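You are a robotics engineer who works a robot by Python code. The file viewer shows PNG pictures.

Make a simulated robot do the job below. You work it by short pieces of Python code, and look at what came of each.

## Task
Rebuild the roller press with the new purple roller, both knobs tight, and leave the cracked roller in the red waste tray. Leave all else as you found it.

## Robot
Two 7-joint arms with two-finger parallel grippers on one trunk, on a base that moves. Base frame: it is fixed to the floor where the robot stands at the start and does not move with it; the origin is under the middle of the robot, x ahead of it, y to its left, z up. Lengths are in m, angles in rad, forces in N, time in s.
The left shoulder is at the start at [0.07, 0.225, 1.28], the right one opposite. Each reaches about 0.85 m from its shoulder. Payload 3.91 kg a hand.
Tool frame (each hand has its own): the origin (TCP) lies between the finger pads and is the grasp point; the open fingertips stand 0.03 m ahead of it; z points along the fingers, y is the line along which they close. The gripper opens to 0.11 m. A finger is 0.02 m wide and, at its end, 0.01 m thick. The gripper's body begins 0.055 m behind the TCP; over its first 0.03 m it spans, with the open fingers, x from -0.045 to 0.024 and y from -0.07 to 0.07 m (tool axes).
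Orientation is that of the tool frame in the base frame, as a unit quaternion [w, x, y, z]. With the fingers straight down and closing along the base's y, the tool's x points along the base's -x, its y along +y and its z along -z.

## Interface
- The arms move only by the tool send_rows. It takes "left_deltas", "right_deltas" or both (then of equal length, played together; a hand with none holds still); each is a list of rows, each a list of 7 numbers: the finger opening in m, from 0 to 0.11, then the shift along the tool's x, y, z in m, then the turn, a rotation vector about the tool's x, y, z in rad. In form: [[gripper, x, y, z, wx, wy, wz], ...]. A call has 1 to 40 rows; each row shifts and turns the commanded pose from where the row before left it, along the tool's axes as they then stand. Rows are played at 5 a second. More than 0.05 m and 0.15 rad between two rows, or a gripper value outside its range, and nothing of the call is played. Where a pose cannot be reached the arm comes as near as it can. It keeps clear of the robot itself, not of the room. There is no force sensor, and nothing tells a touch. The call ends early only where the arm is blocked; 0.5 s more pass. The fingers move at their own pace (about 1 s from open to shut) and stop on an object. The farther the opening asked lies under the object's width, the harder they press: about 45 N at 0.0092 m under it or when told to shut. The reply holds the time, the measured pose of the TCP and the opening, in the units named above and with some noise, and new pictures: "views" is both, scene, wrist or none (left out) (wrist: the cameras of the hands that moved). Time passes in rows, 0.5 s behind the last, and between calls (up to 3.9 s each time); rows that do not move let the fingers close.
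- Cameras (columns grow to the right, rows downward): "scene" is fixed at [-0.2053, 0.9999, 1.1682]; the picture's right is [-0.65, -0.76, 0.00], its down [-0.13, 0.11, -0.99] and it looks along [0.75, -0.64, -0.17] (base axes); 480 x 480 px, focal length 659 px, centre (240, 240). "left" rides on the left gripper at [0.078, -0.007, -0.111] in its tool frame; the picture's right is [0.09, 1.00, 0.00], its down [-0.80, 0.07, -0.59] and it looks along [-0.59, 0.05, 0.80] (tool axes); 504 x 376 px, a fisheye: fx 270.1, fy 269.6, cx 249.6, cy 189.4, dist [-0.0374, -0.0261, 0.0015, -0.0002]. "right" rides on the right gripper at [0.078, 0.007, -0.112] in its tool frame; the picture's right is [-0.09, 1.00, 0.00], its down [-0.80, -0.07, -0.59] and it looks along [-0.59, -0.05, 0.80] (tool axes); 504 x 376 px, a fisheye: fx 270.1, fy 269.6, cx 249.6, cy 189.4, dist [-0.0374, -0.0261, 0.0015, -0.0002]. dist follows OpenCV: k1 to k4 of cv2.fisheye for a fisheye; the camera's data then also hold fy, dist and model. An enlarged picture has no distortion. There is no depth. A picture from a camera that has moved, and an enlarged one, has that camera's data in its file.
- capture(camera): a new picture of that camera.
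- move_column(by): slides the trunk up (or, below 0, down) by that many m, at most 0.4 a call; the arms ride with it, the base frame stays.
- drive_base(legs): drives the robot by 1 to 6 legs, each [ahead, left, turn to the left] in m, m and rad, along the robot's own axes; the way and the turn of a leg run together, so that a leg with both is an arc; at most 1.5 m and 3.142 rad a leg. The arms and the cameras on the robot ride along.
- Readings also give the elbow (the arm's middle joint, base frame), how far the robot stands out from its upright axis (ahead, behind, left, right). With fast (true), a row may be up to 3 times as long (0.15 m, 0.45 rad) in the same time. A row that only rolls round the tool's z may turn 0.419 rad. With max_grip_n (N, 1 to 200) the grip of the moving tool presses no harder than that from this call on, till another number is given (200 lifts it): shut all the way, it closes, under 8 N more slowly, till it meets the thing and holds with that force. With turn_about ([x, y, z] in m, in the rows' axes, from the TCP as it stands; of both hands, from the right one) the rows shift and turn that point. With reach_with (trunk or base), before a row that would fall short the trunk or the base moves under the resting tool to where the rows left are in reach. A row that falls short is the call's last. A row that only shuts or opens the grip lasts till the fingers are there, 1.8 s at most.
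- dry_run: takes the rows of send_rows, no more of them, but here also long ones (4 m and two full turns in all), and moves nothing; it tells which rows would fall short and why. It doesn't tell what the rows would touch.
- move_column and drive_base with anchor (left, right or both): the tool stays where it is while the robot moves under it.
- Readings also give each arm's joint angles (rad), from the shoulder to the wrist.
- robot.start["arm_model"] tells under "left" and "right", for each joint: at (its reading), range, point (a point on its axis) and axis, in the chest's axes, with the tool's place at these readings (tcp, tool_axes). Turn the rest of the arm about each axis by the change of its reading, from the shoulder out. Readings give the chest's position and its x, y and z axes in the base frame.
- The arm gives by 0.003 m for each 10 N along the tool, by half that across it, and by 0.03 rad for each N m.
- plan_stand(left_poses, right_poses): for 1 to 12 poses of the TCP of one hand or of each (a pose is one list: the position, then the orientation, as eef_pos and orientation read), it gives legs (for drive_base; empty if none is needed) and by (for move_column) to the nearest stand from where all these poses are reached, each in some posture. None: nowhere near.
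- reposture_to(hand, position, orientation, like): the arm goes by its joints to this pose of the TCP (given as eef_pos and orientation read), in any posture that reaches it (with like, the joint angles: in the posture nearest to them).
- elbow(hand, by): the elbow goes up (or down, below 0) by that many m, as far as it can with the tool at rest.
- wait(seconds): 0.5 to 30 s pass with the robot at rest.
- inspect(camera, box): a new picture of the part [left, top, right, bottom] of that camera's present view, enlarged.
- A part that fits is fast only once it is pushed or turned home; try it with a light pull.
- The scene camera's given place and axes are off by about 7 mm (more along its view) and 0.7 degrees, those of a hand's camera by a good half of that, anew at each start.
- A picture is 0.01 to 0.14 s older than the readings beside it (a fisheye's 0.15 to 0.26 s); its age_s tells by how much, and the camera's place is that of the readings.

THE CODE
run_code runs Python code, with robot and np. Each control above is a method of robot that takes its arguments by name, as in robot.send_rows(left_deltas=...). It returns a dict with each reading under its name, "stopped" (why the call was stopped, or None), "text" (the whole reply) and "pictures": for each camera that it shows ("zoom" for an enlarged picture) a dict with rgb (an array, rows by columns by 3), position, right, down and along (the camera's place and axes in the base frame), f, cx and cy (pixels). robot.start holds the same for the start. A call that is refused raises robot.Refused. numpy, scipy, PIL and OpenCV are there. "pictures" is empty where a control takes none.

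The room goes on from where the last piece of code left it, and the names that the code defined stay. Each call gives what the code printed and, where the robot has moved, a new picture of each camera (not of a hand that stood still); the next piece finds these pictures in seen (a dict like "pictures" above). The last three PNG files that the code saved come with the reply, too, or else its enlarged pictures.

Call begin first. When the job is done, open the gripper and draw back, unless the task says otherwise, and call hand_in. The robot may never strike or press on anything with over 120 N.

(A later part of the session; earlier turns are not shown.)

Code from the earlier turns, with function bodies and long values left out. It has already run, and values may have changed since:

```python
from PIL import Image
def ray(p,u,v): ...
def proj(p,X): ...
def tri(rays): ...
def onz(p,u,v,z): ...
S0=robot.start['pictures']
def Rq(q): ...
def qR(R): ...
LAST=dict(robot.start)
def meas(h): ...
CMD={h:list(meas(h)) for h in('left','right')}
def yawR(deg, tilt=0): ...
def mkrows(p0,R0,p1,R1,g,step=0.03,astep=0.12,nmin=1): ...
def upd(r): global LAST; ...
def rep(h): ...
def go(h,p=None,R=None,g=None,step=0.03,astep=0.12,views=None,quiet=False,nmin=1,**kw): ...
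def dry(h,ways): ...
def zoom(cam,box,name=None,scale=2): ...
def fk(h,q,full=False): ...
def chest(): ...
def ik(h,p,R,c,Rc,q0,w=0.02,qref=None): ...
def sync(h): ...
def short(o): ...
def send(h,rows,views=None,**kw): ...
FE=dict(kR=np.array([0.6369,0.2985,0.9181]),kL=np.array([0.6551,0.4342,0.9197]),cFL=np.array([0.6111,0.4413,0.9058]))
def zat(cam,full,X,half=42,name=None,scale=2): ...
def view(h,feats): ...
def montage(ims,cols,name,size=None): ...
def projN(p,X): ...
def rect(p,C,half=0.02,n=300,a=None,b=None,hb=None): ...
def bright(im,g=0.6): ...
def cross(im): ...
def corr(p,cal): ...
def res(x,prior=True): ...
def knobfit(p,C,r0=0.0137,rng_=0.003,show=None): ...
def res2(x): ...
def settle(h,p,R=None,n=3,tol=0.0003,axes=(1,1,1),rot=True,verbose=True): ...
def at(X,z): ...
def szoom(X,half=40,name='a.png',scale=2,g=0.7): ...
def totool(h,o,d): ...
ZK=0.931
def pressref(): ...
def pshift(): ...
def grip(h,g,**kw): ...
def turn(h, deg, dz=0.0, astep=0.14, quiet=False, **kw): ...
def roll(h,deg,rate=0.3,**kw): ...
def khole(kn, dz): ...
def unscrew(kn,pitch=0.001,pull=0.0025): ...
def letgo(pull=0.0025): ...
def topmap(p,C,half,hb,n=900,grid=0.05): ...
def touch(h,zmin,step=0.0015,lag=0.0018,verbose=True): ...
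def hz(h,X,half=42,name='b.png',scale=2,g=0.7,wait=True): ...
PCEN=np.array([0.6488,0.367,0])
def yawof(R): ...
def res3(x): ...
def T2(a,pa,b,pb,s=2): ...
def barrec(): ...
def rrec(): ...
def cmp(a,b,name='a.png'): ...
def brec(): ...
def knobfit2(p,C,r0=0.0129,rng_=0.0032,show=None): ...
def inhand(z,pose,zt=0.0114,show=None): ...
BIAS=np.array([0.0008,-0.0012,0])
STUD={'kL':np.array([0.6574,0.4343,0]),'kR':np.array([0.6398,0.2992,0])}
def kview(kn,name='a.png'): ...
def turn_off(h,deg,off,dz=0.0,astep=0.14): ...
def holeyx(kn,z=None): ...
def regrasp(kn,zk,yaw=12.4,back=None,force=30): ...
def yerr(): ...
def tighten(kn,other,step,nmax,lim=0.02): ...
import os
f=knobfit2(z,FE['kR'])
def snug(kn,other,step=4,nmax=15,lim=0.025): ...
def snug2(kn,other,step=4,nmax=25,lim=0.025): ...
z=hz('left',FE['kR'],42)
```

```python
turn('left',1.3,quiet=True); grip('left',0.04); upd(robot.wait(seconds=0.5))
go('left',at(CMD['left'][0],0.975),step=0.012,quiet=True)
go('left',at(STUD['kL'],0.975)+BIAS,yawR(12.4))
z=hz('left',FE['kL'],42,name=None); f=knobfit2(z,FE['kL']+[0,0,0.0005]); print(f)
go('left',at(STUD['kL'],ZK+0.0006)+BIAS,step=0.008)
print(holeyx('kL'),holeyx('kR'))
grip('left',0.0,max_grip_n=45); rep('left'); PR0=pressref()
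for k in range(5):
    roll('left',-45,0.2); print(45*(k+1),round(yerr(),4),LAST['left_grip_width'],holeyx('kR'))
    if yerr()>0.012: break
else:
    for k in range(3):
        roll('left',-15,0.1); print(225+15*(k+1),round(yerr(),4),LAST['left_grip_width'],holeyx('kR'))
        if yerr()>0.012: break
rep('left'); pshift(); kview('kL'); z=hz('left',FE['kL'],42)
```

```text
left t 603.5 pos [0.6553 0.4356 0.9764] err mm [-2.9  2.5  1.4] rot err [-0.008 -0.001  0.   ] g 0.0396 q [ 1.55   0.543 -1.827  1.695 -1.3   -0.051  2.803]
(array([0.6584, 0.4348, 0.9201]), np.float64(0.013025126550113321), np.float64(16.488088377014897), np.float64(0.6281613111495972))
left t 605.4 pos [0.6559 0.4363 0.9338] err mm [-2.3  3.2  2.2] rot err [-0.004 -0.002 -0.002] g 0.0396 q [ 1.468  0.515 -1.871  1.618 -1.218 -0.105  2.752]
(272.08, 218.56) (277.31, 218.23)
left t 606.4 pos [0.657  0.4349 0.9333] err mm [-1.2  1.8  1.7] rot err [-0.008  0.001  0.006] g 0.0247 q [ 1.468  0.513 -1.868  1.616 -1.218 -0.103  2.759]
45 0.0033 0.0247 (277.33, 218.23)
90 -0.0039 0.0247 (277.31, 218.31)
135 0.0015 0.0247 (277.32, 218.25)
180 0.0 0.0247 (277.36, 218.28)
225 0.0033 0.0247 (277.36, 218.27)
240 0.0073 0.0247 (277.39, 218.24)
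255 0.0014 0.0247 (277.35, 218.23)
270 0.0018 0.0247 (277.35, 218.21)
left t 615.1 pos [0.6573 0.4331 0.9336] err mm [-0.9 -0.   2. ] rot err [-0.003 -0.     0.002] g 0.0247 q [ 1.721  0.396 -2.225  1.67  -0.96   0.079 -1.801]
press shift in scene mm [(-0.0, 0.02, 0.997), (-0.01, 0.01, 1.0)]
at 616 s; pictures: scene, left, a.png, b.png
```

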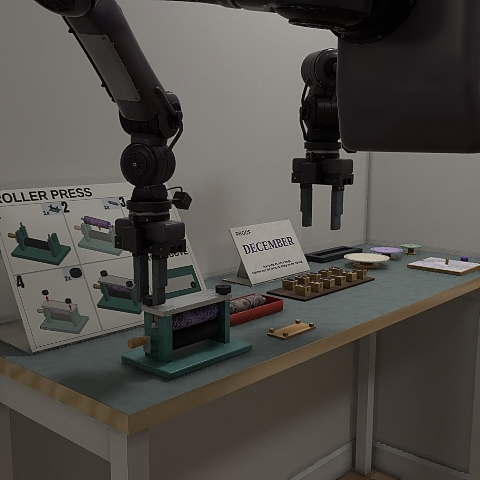

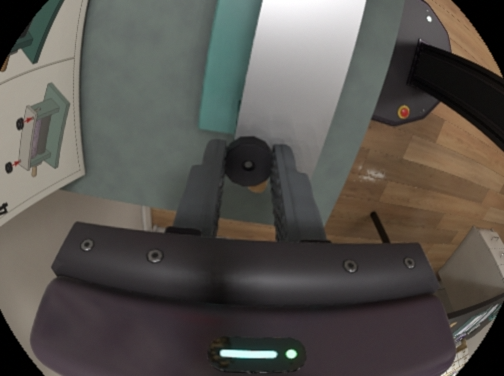

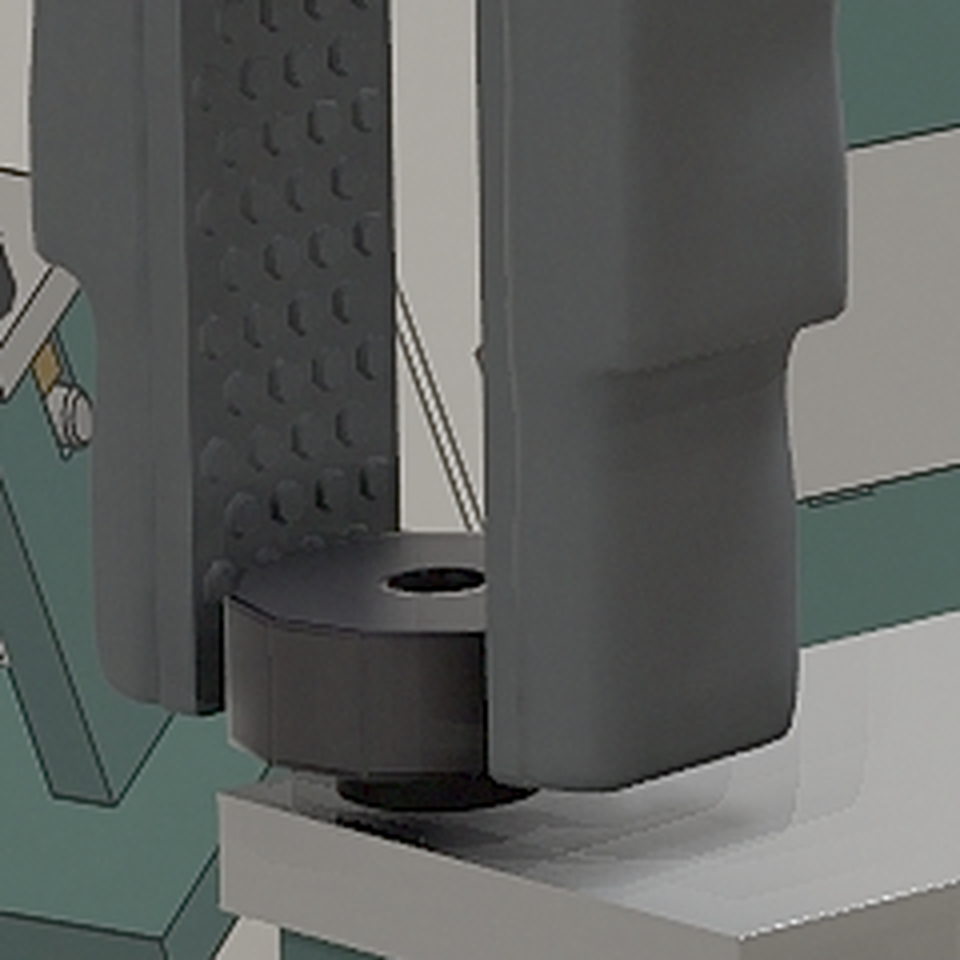

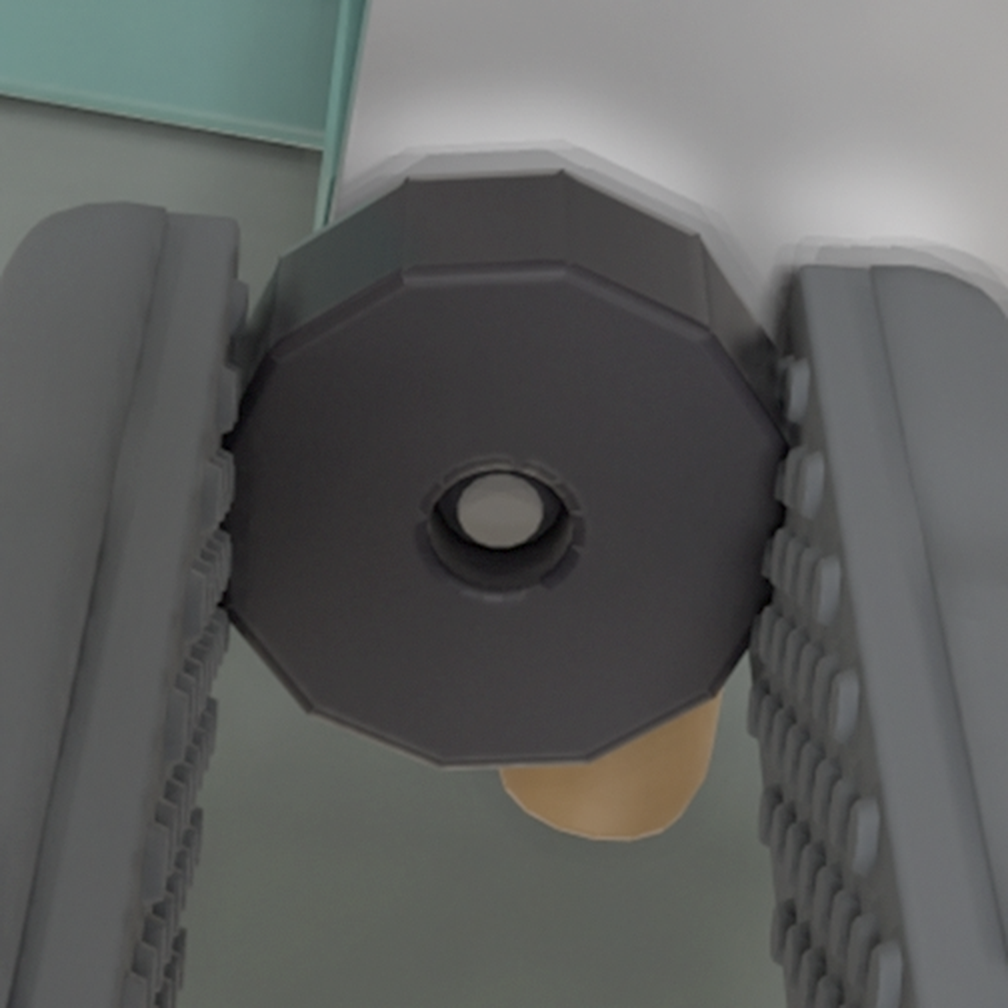

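```python
grip('left',0.04); roll('left',270,0.41)
go('left',at(STUD['kL'],ZK-0.0005)+[0.0008,-0.0012,0],yawR(12.4),nmin=2,quiet=True)
print(holeyx('kL'))
grip('left',0.0,max_grip_n=45); rep('left')
st=snug2('kL','kR',step=5,nmax=36,lim=0.021)
kview('kL'); z=hz('left',FE['kL'],42)
```

```text
(274.5, 218.58)
left t 620.8 pos [0.657  0.4342 0.9319] err mm [-1.2  1.1  1.4] rot err [-0.004 -0.002  0.   ] g 0.0249 q [ 1.351  0.532 -1.703  1.593 -1.323 -0.197  2.704]
5 yaw err 0.0029 phase 20.1 knob moved 0 fit 0.4 other (277.38, 218.16) g 0.0249 J7 2.623
10 yaw err 0.0041 phase 25.3 knob moved 5.2 fit 0.44 other (277.39, 218.14) g 0.0249 J7 2.539
15 yaw err 0.0054 phase 0.6 knob moved 10.5 fit 0.47 other (277.38, 218.11) g 0.0249 J7 2.456
20 yaw err 0.0086 phase 5.5 knob moved 15.4 fit 0.5 other (277.39, 218.14) g 0.0249 J7 2.372
25 yaw err 0.0054 phase 10.2 knob moved 20.2 fit 0.55 other (277.39, 218.18) g 0.0249 J7 2.285
30 yaw err 0.0042 phase 15.7 knob moved 25.6 fit 0.6 other (277.4, 218.18) g 0.0249 J7 2.197
35 yaw err 0.004 phase 21.0 knob moved 30.9 fit 0.64 other (277.4, 218.17) g 0.0249 J7 2.126
40 yaw err 0.0073 phase 25.5 knob moved 35.5 fit 0.68 other (277.41, 218.2) g 0.0249 J7 2.042
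45 yaw err 0.0077 phase 0.6 knob moved 40.5 fit 0.7 other (277.41, 218.19) g 0.0249 J7 1.96
50 yaw err 0.0089 phase 5.7 knob moved 45.7 fit 0.72 other (277.41, 218.16) g 0.0249 J7 1.874
55 yaw err 0.0051 phase 10.6 knob moved 50.5 fit 0.76 other (277.41, 218.24) g 0.0249 J7 1.787
60 yaw err 0.01 phase 15.3 knob moved 55.2 fit 0.78 other (277.41, 218.17) g 0.0249 J7 1.707
65 yaw err 0.0113 phase 19.9 knob moved 59.8 fit 0.8 other (277.41, 218.15) g 0.0249 J7 1.625
70 yaw err 0.0092 phase 25.3 knob moved 65.2 fit 0.83 other (277.42, 218.2) g 0.0249 J7 1.541
75 yaw err 0.0032 phase 0.3 knob moved 70.2 fit 0.84 other (277.41, 218.17) g 0.0249 J7 1.45
80 yaw err 0.0077 phase 6.0 knob moved 75.9 fit 0.85 other (277.42, 218.21) g 0.0249 J7 1.372
85 yaw err 0.0057 phase 10.6 knob moved 80.5 fit 0.86 other (277.42, 218.16) g 0.0249 J7 1.288
90 yaw err 0.009 phase 16.6 knob moved 86.6 fit 0.88 other (277.42, 218.25) g 0.0249 J7 1.208
95 yaw err 0.0081 phase 20.6 knob moved 90.5 fit 0.9 other (277.43, 218.22) g 0.0249 J7 1.126
100 yaw err 0.009 phase 25.4 knob moved 95.3 fit 0.9 other (277.43, 218.24) g 0.0249 J7 1.04
105 yaw err 0.0086 phase 0.1 knob moved 100.0 fit 0.88 other (277.43, 218.22) g 0.0249 J7 0.958
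110 yaw err 0.0138 phase 4.2 knob moved 104.2 fit 0.84 other (277.44, 218.27) g 0.0249 J7 0.885
115 yaw err 0.0117 phase 8.9 knob moved 108.9 fit 0.81 other (277.43, 218.27) g 0.0249 J7 0.801
120 yaw err 0.0106 phase 16.4 knob moved 116.3 fit 0.79 other (277.44, 218.27) g 0.0249 J7 0.716
125 yaw err 0.013 phase 18.7 knob moved 118.6 fit 0.78 other (277.44, 218.23) g 0.0249 J7 0.634
130 yaw err 0.012 phase 23.6 knob moved 123.5 fit 0.75 other (277.44, 218.24) g 0.0249 J7 0.55
135 yaw err 0.0104 phase 29.3 knob moved 129.2 fit 0.71 other (277.44, 218.22) g 0.0249 J7 0.466
140 yaw err 0.019 phase 3.8 knob moved 133.7 fit 0.69 other (277.45, 218.23) g 0.0249 J7 0.391
145 yaw err 0.0266 phase 5.6 knob moved 135.6 fit 0.69 other (277.46, 218.25) g 0.0256 J7 0.319
stop: load
at 655 s; pictures: scene, left, a.png, b.png
```

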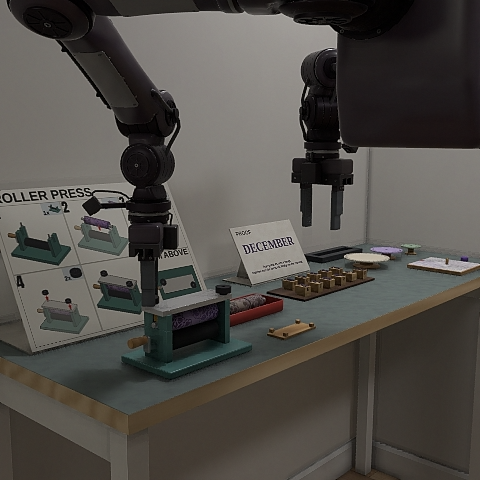

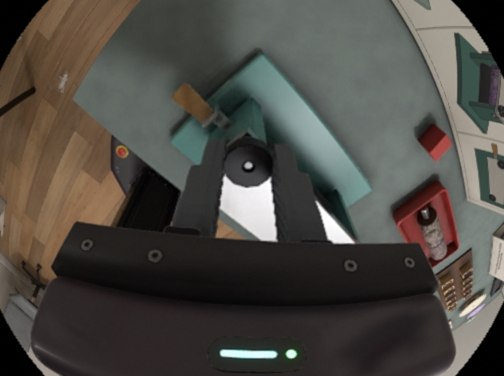

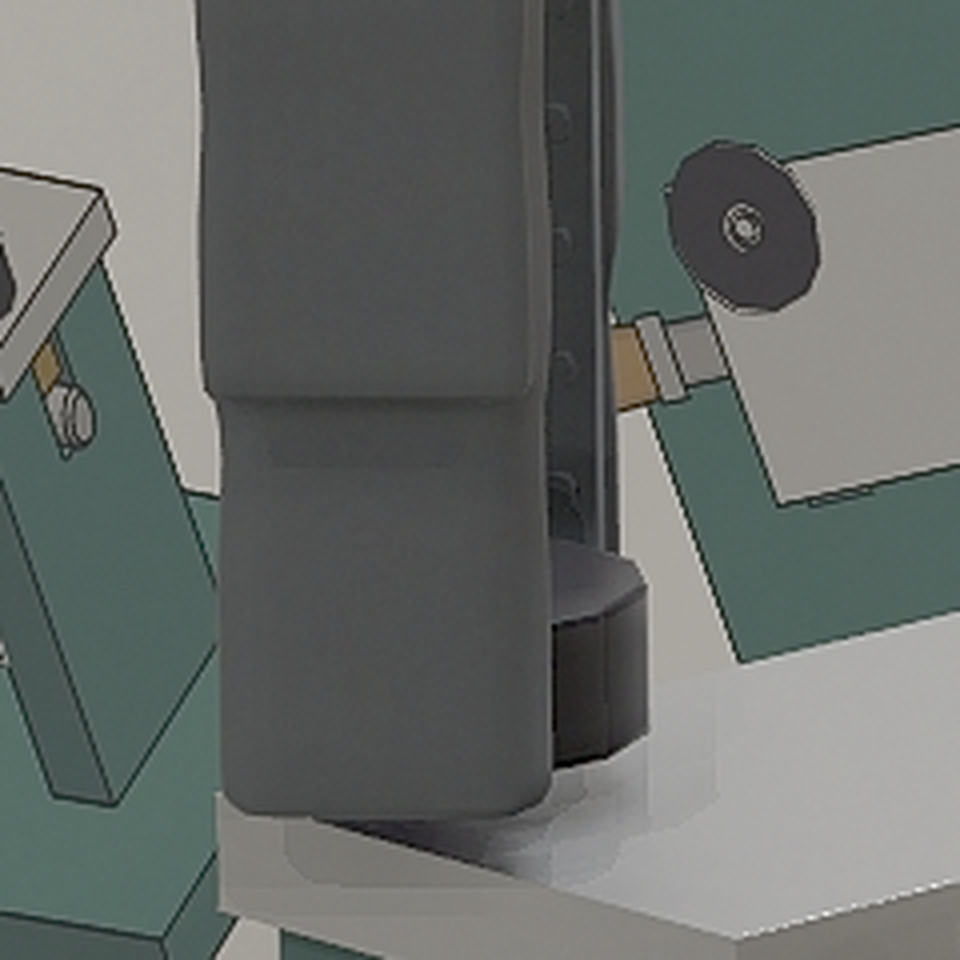

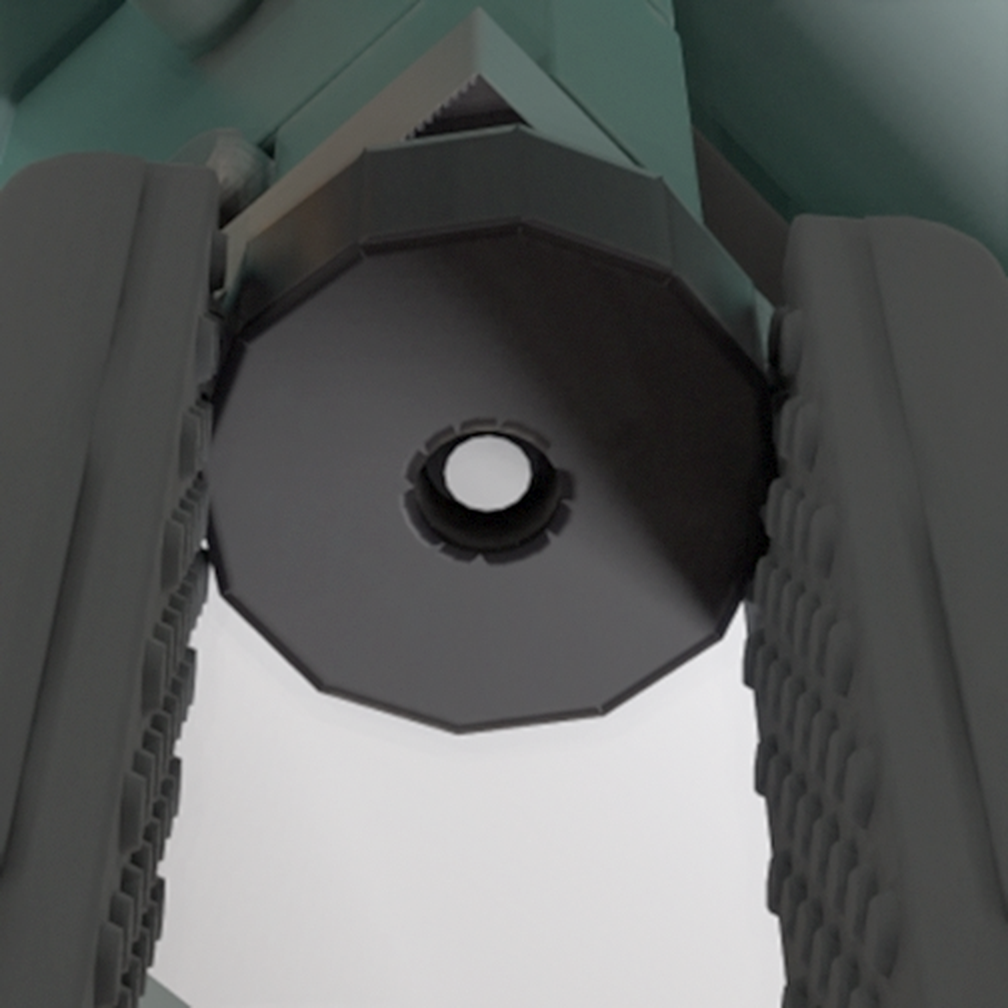

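```python
turn('left',1.5,quiet=True); grip('left',0.06,max_grip_n=200); upd(robot.wait(seconds=0.5))
go('left',at(CMD['left'][0],0.99),step=0.012,quiet=True)
go('left',at(PCEN,1.02),yawR(-83),g=0.11)
z=hz('left',at(PCEN,0.89),110,name='c.png')
go('left',[0.60,0.42,1.10],quiet=True)
go('right',[0.66,0.10,1.10],g=0.11)
upd(robot.wait(seconds=3))
print(holeyx('kL'),holeyx('kR'))
zs=zoom('scene',[110,255,330,400]); im=Image.fromarray(bright(zs['rgb'],0.7)); im.resize((im.width*2,im.height*2),Image.LANCZOS).save('d.png')
zs=szoom(at(PCEN,0.875),65,name='a.png')
now=robot.capture(camera='scene')['pictures']['scene']['rgb']; a=S0['scene']['rgb']
df=np.clip(np.abs(now.astype(int)-a)*3,0,255).astype(np.uint8)
montage([bright(a[170:440],0.7),bright(now[170:440],0.7),df[170:440]],1,'b.png',(960,540))
```

```text
left t 660.8 pos [0.6468 0.3695 1.0219] err mm [-2.   2.5  1.9] rot err [0.007 0.002 0.001] g 0.1103 q [ 1.744  0.347 -1.925  1.737 -1.258  0.11   1.368]
right t 664.2 pos [0.6568 0.0972 1.1003] err mm [-3.2 -2.8  0.3] rot err [-0.     0.003 -0.002] g 0.1098 q [ 2.108  0.881 -2.096  2.066 -1.326  0.244  1.138]
(275.27, 218.8) (277.41, 218.18)
at 667 s; pictures: scene, right, left, d.png, a.png, b.png
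```

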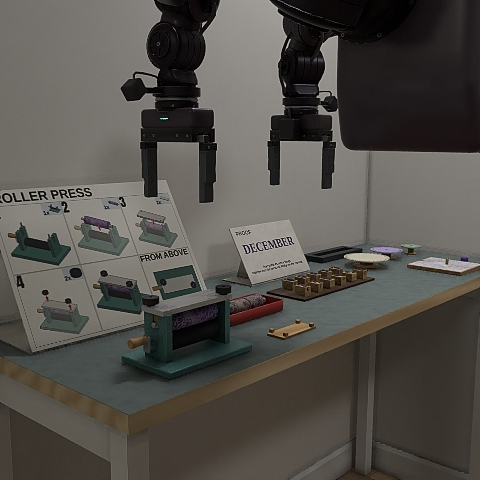

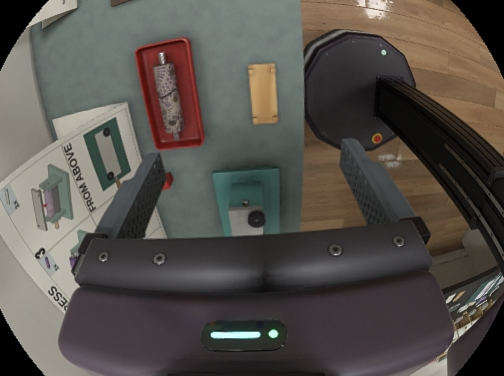

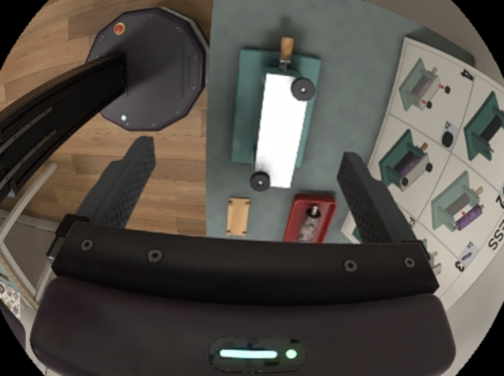

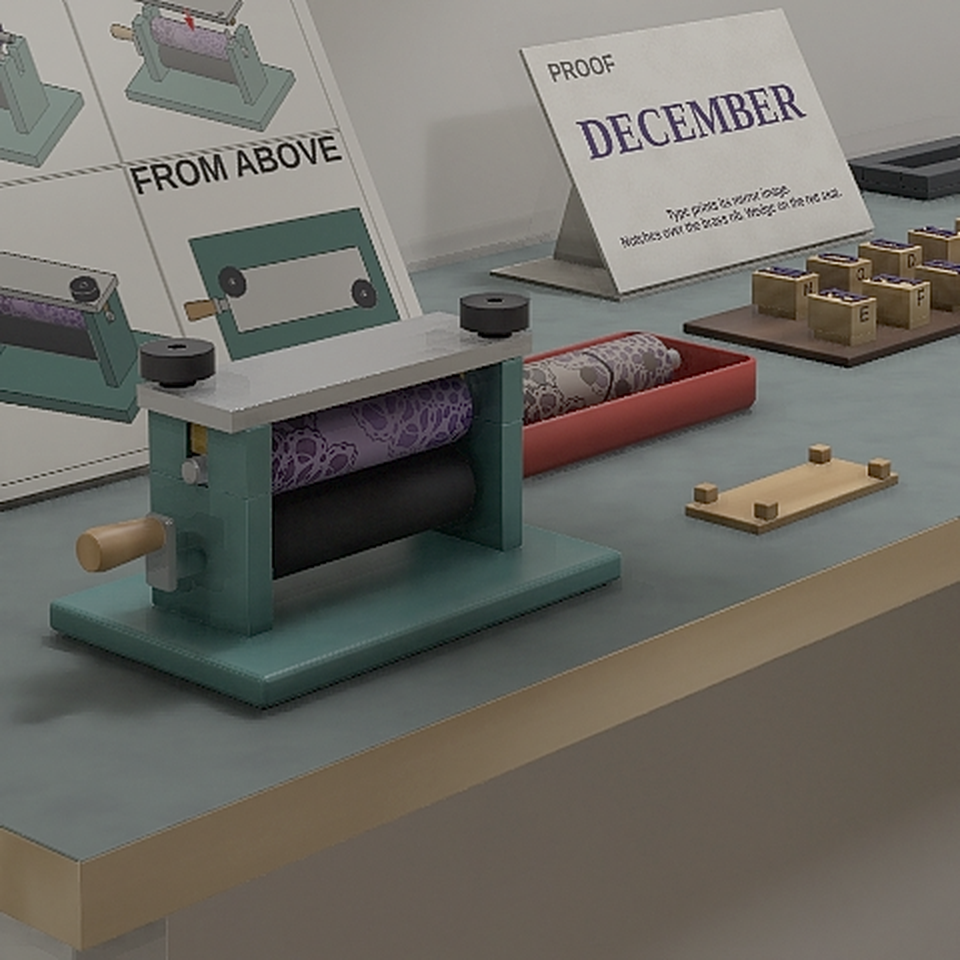

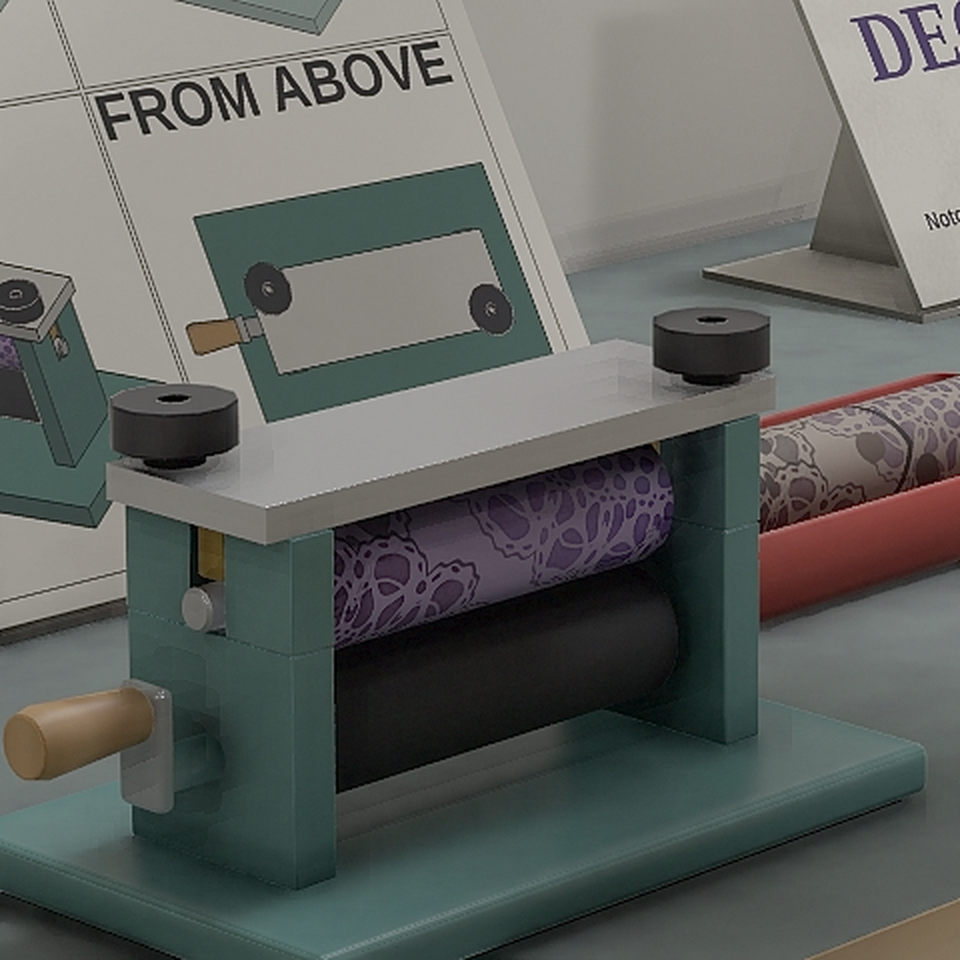

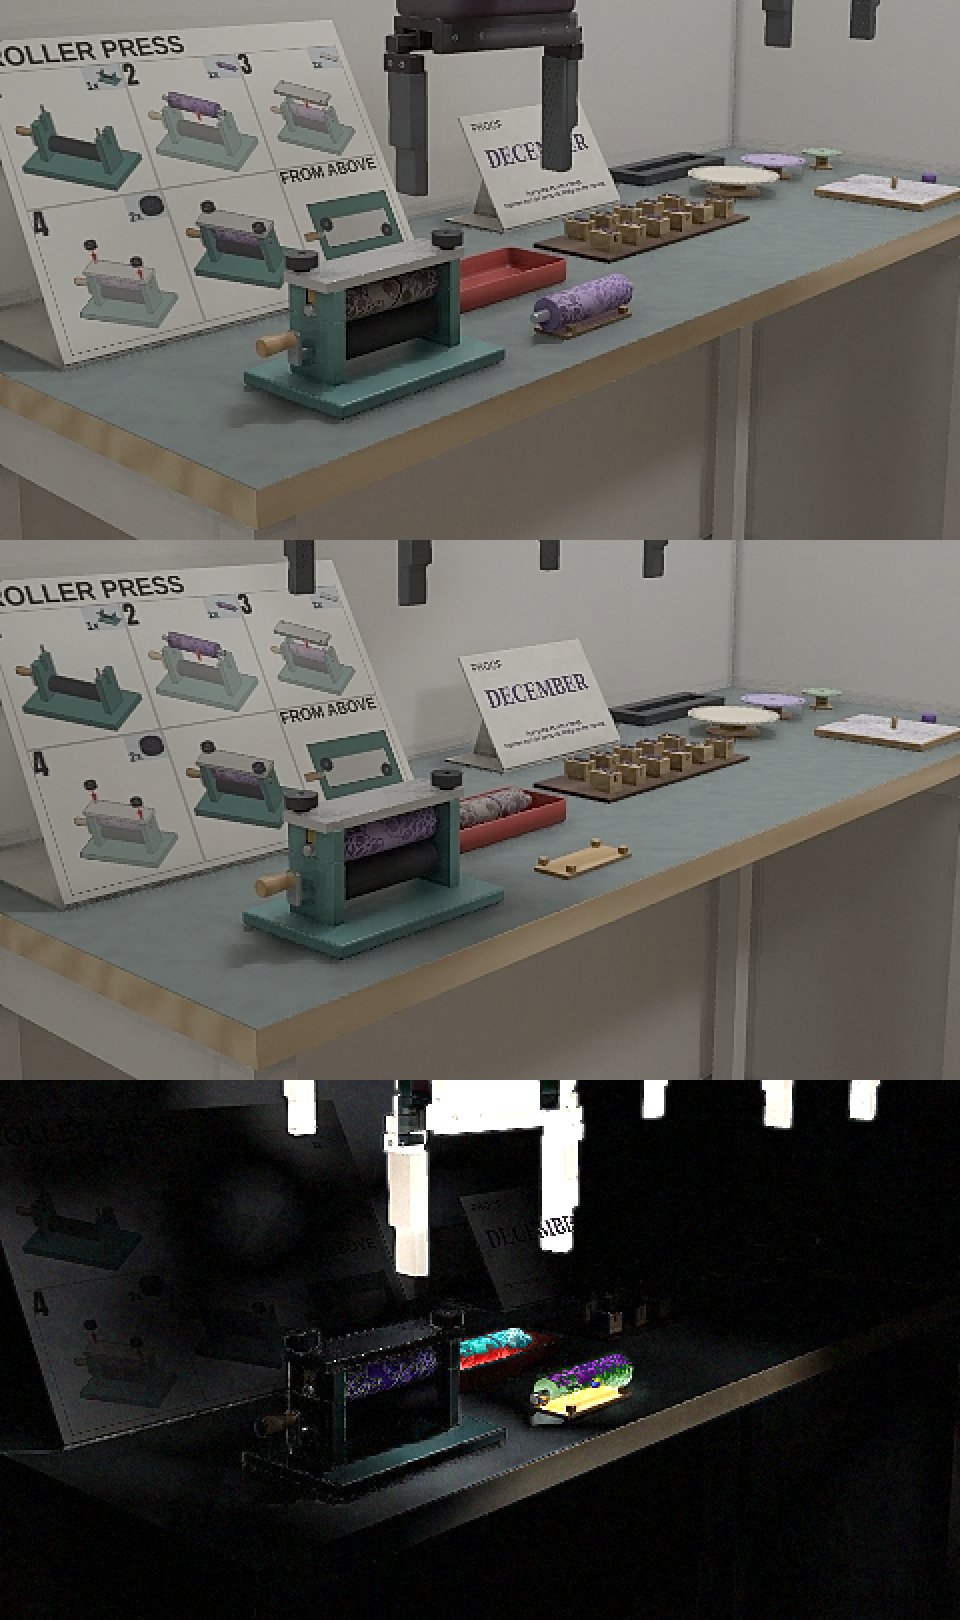

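Request:
hand_in()

```text
Handed in.
```

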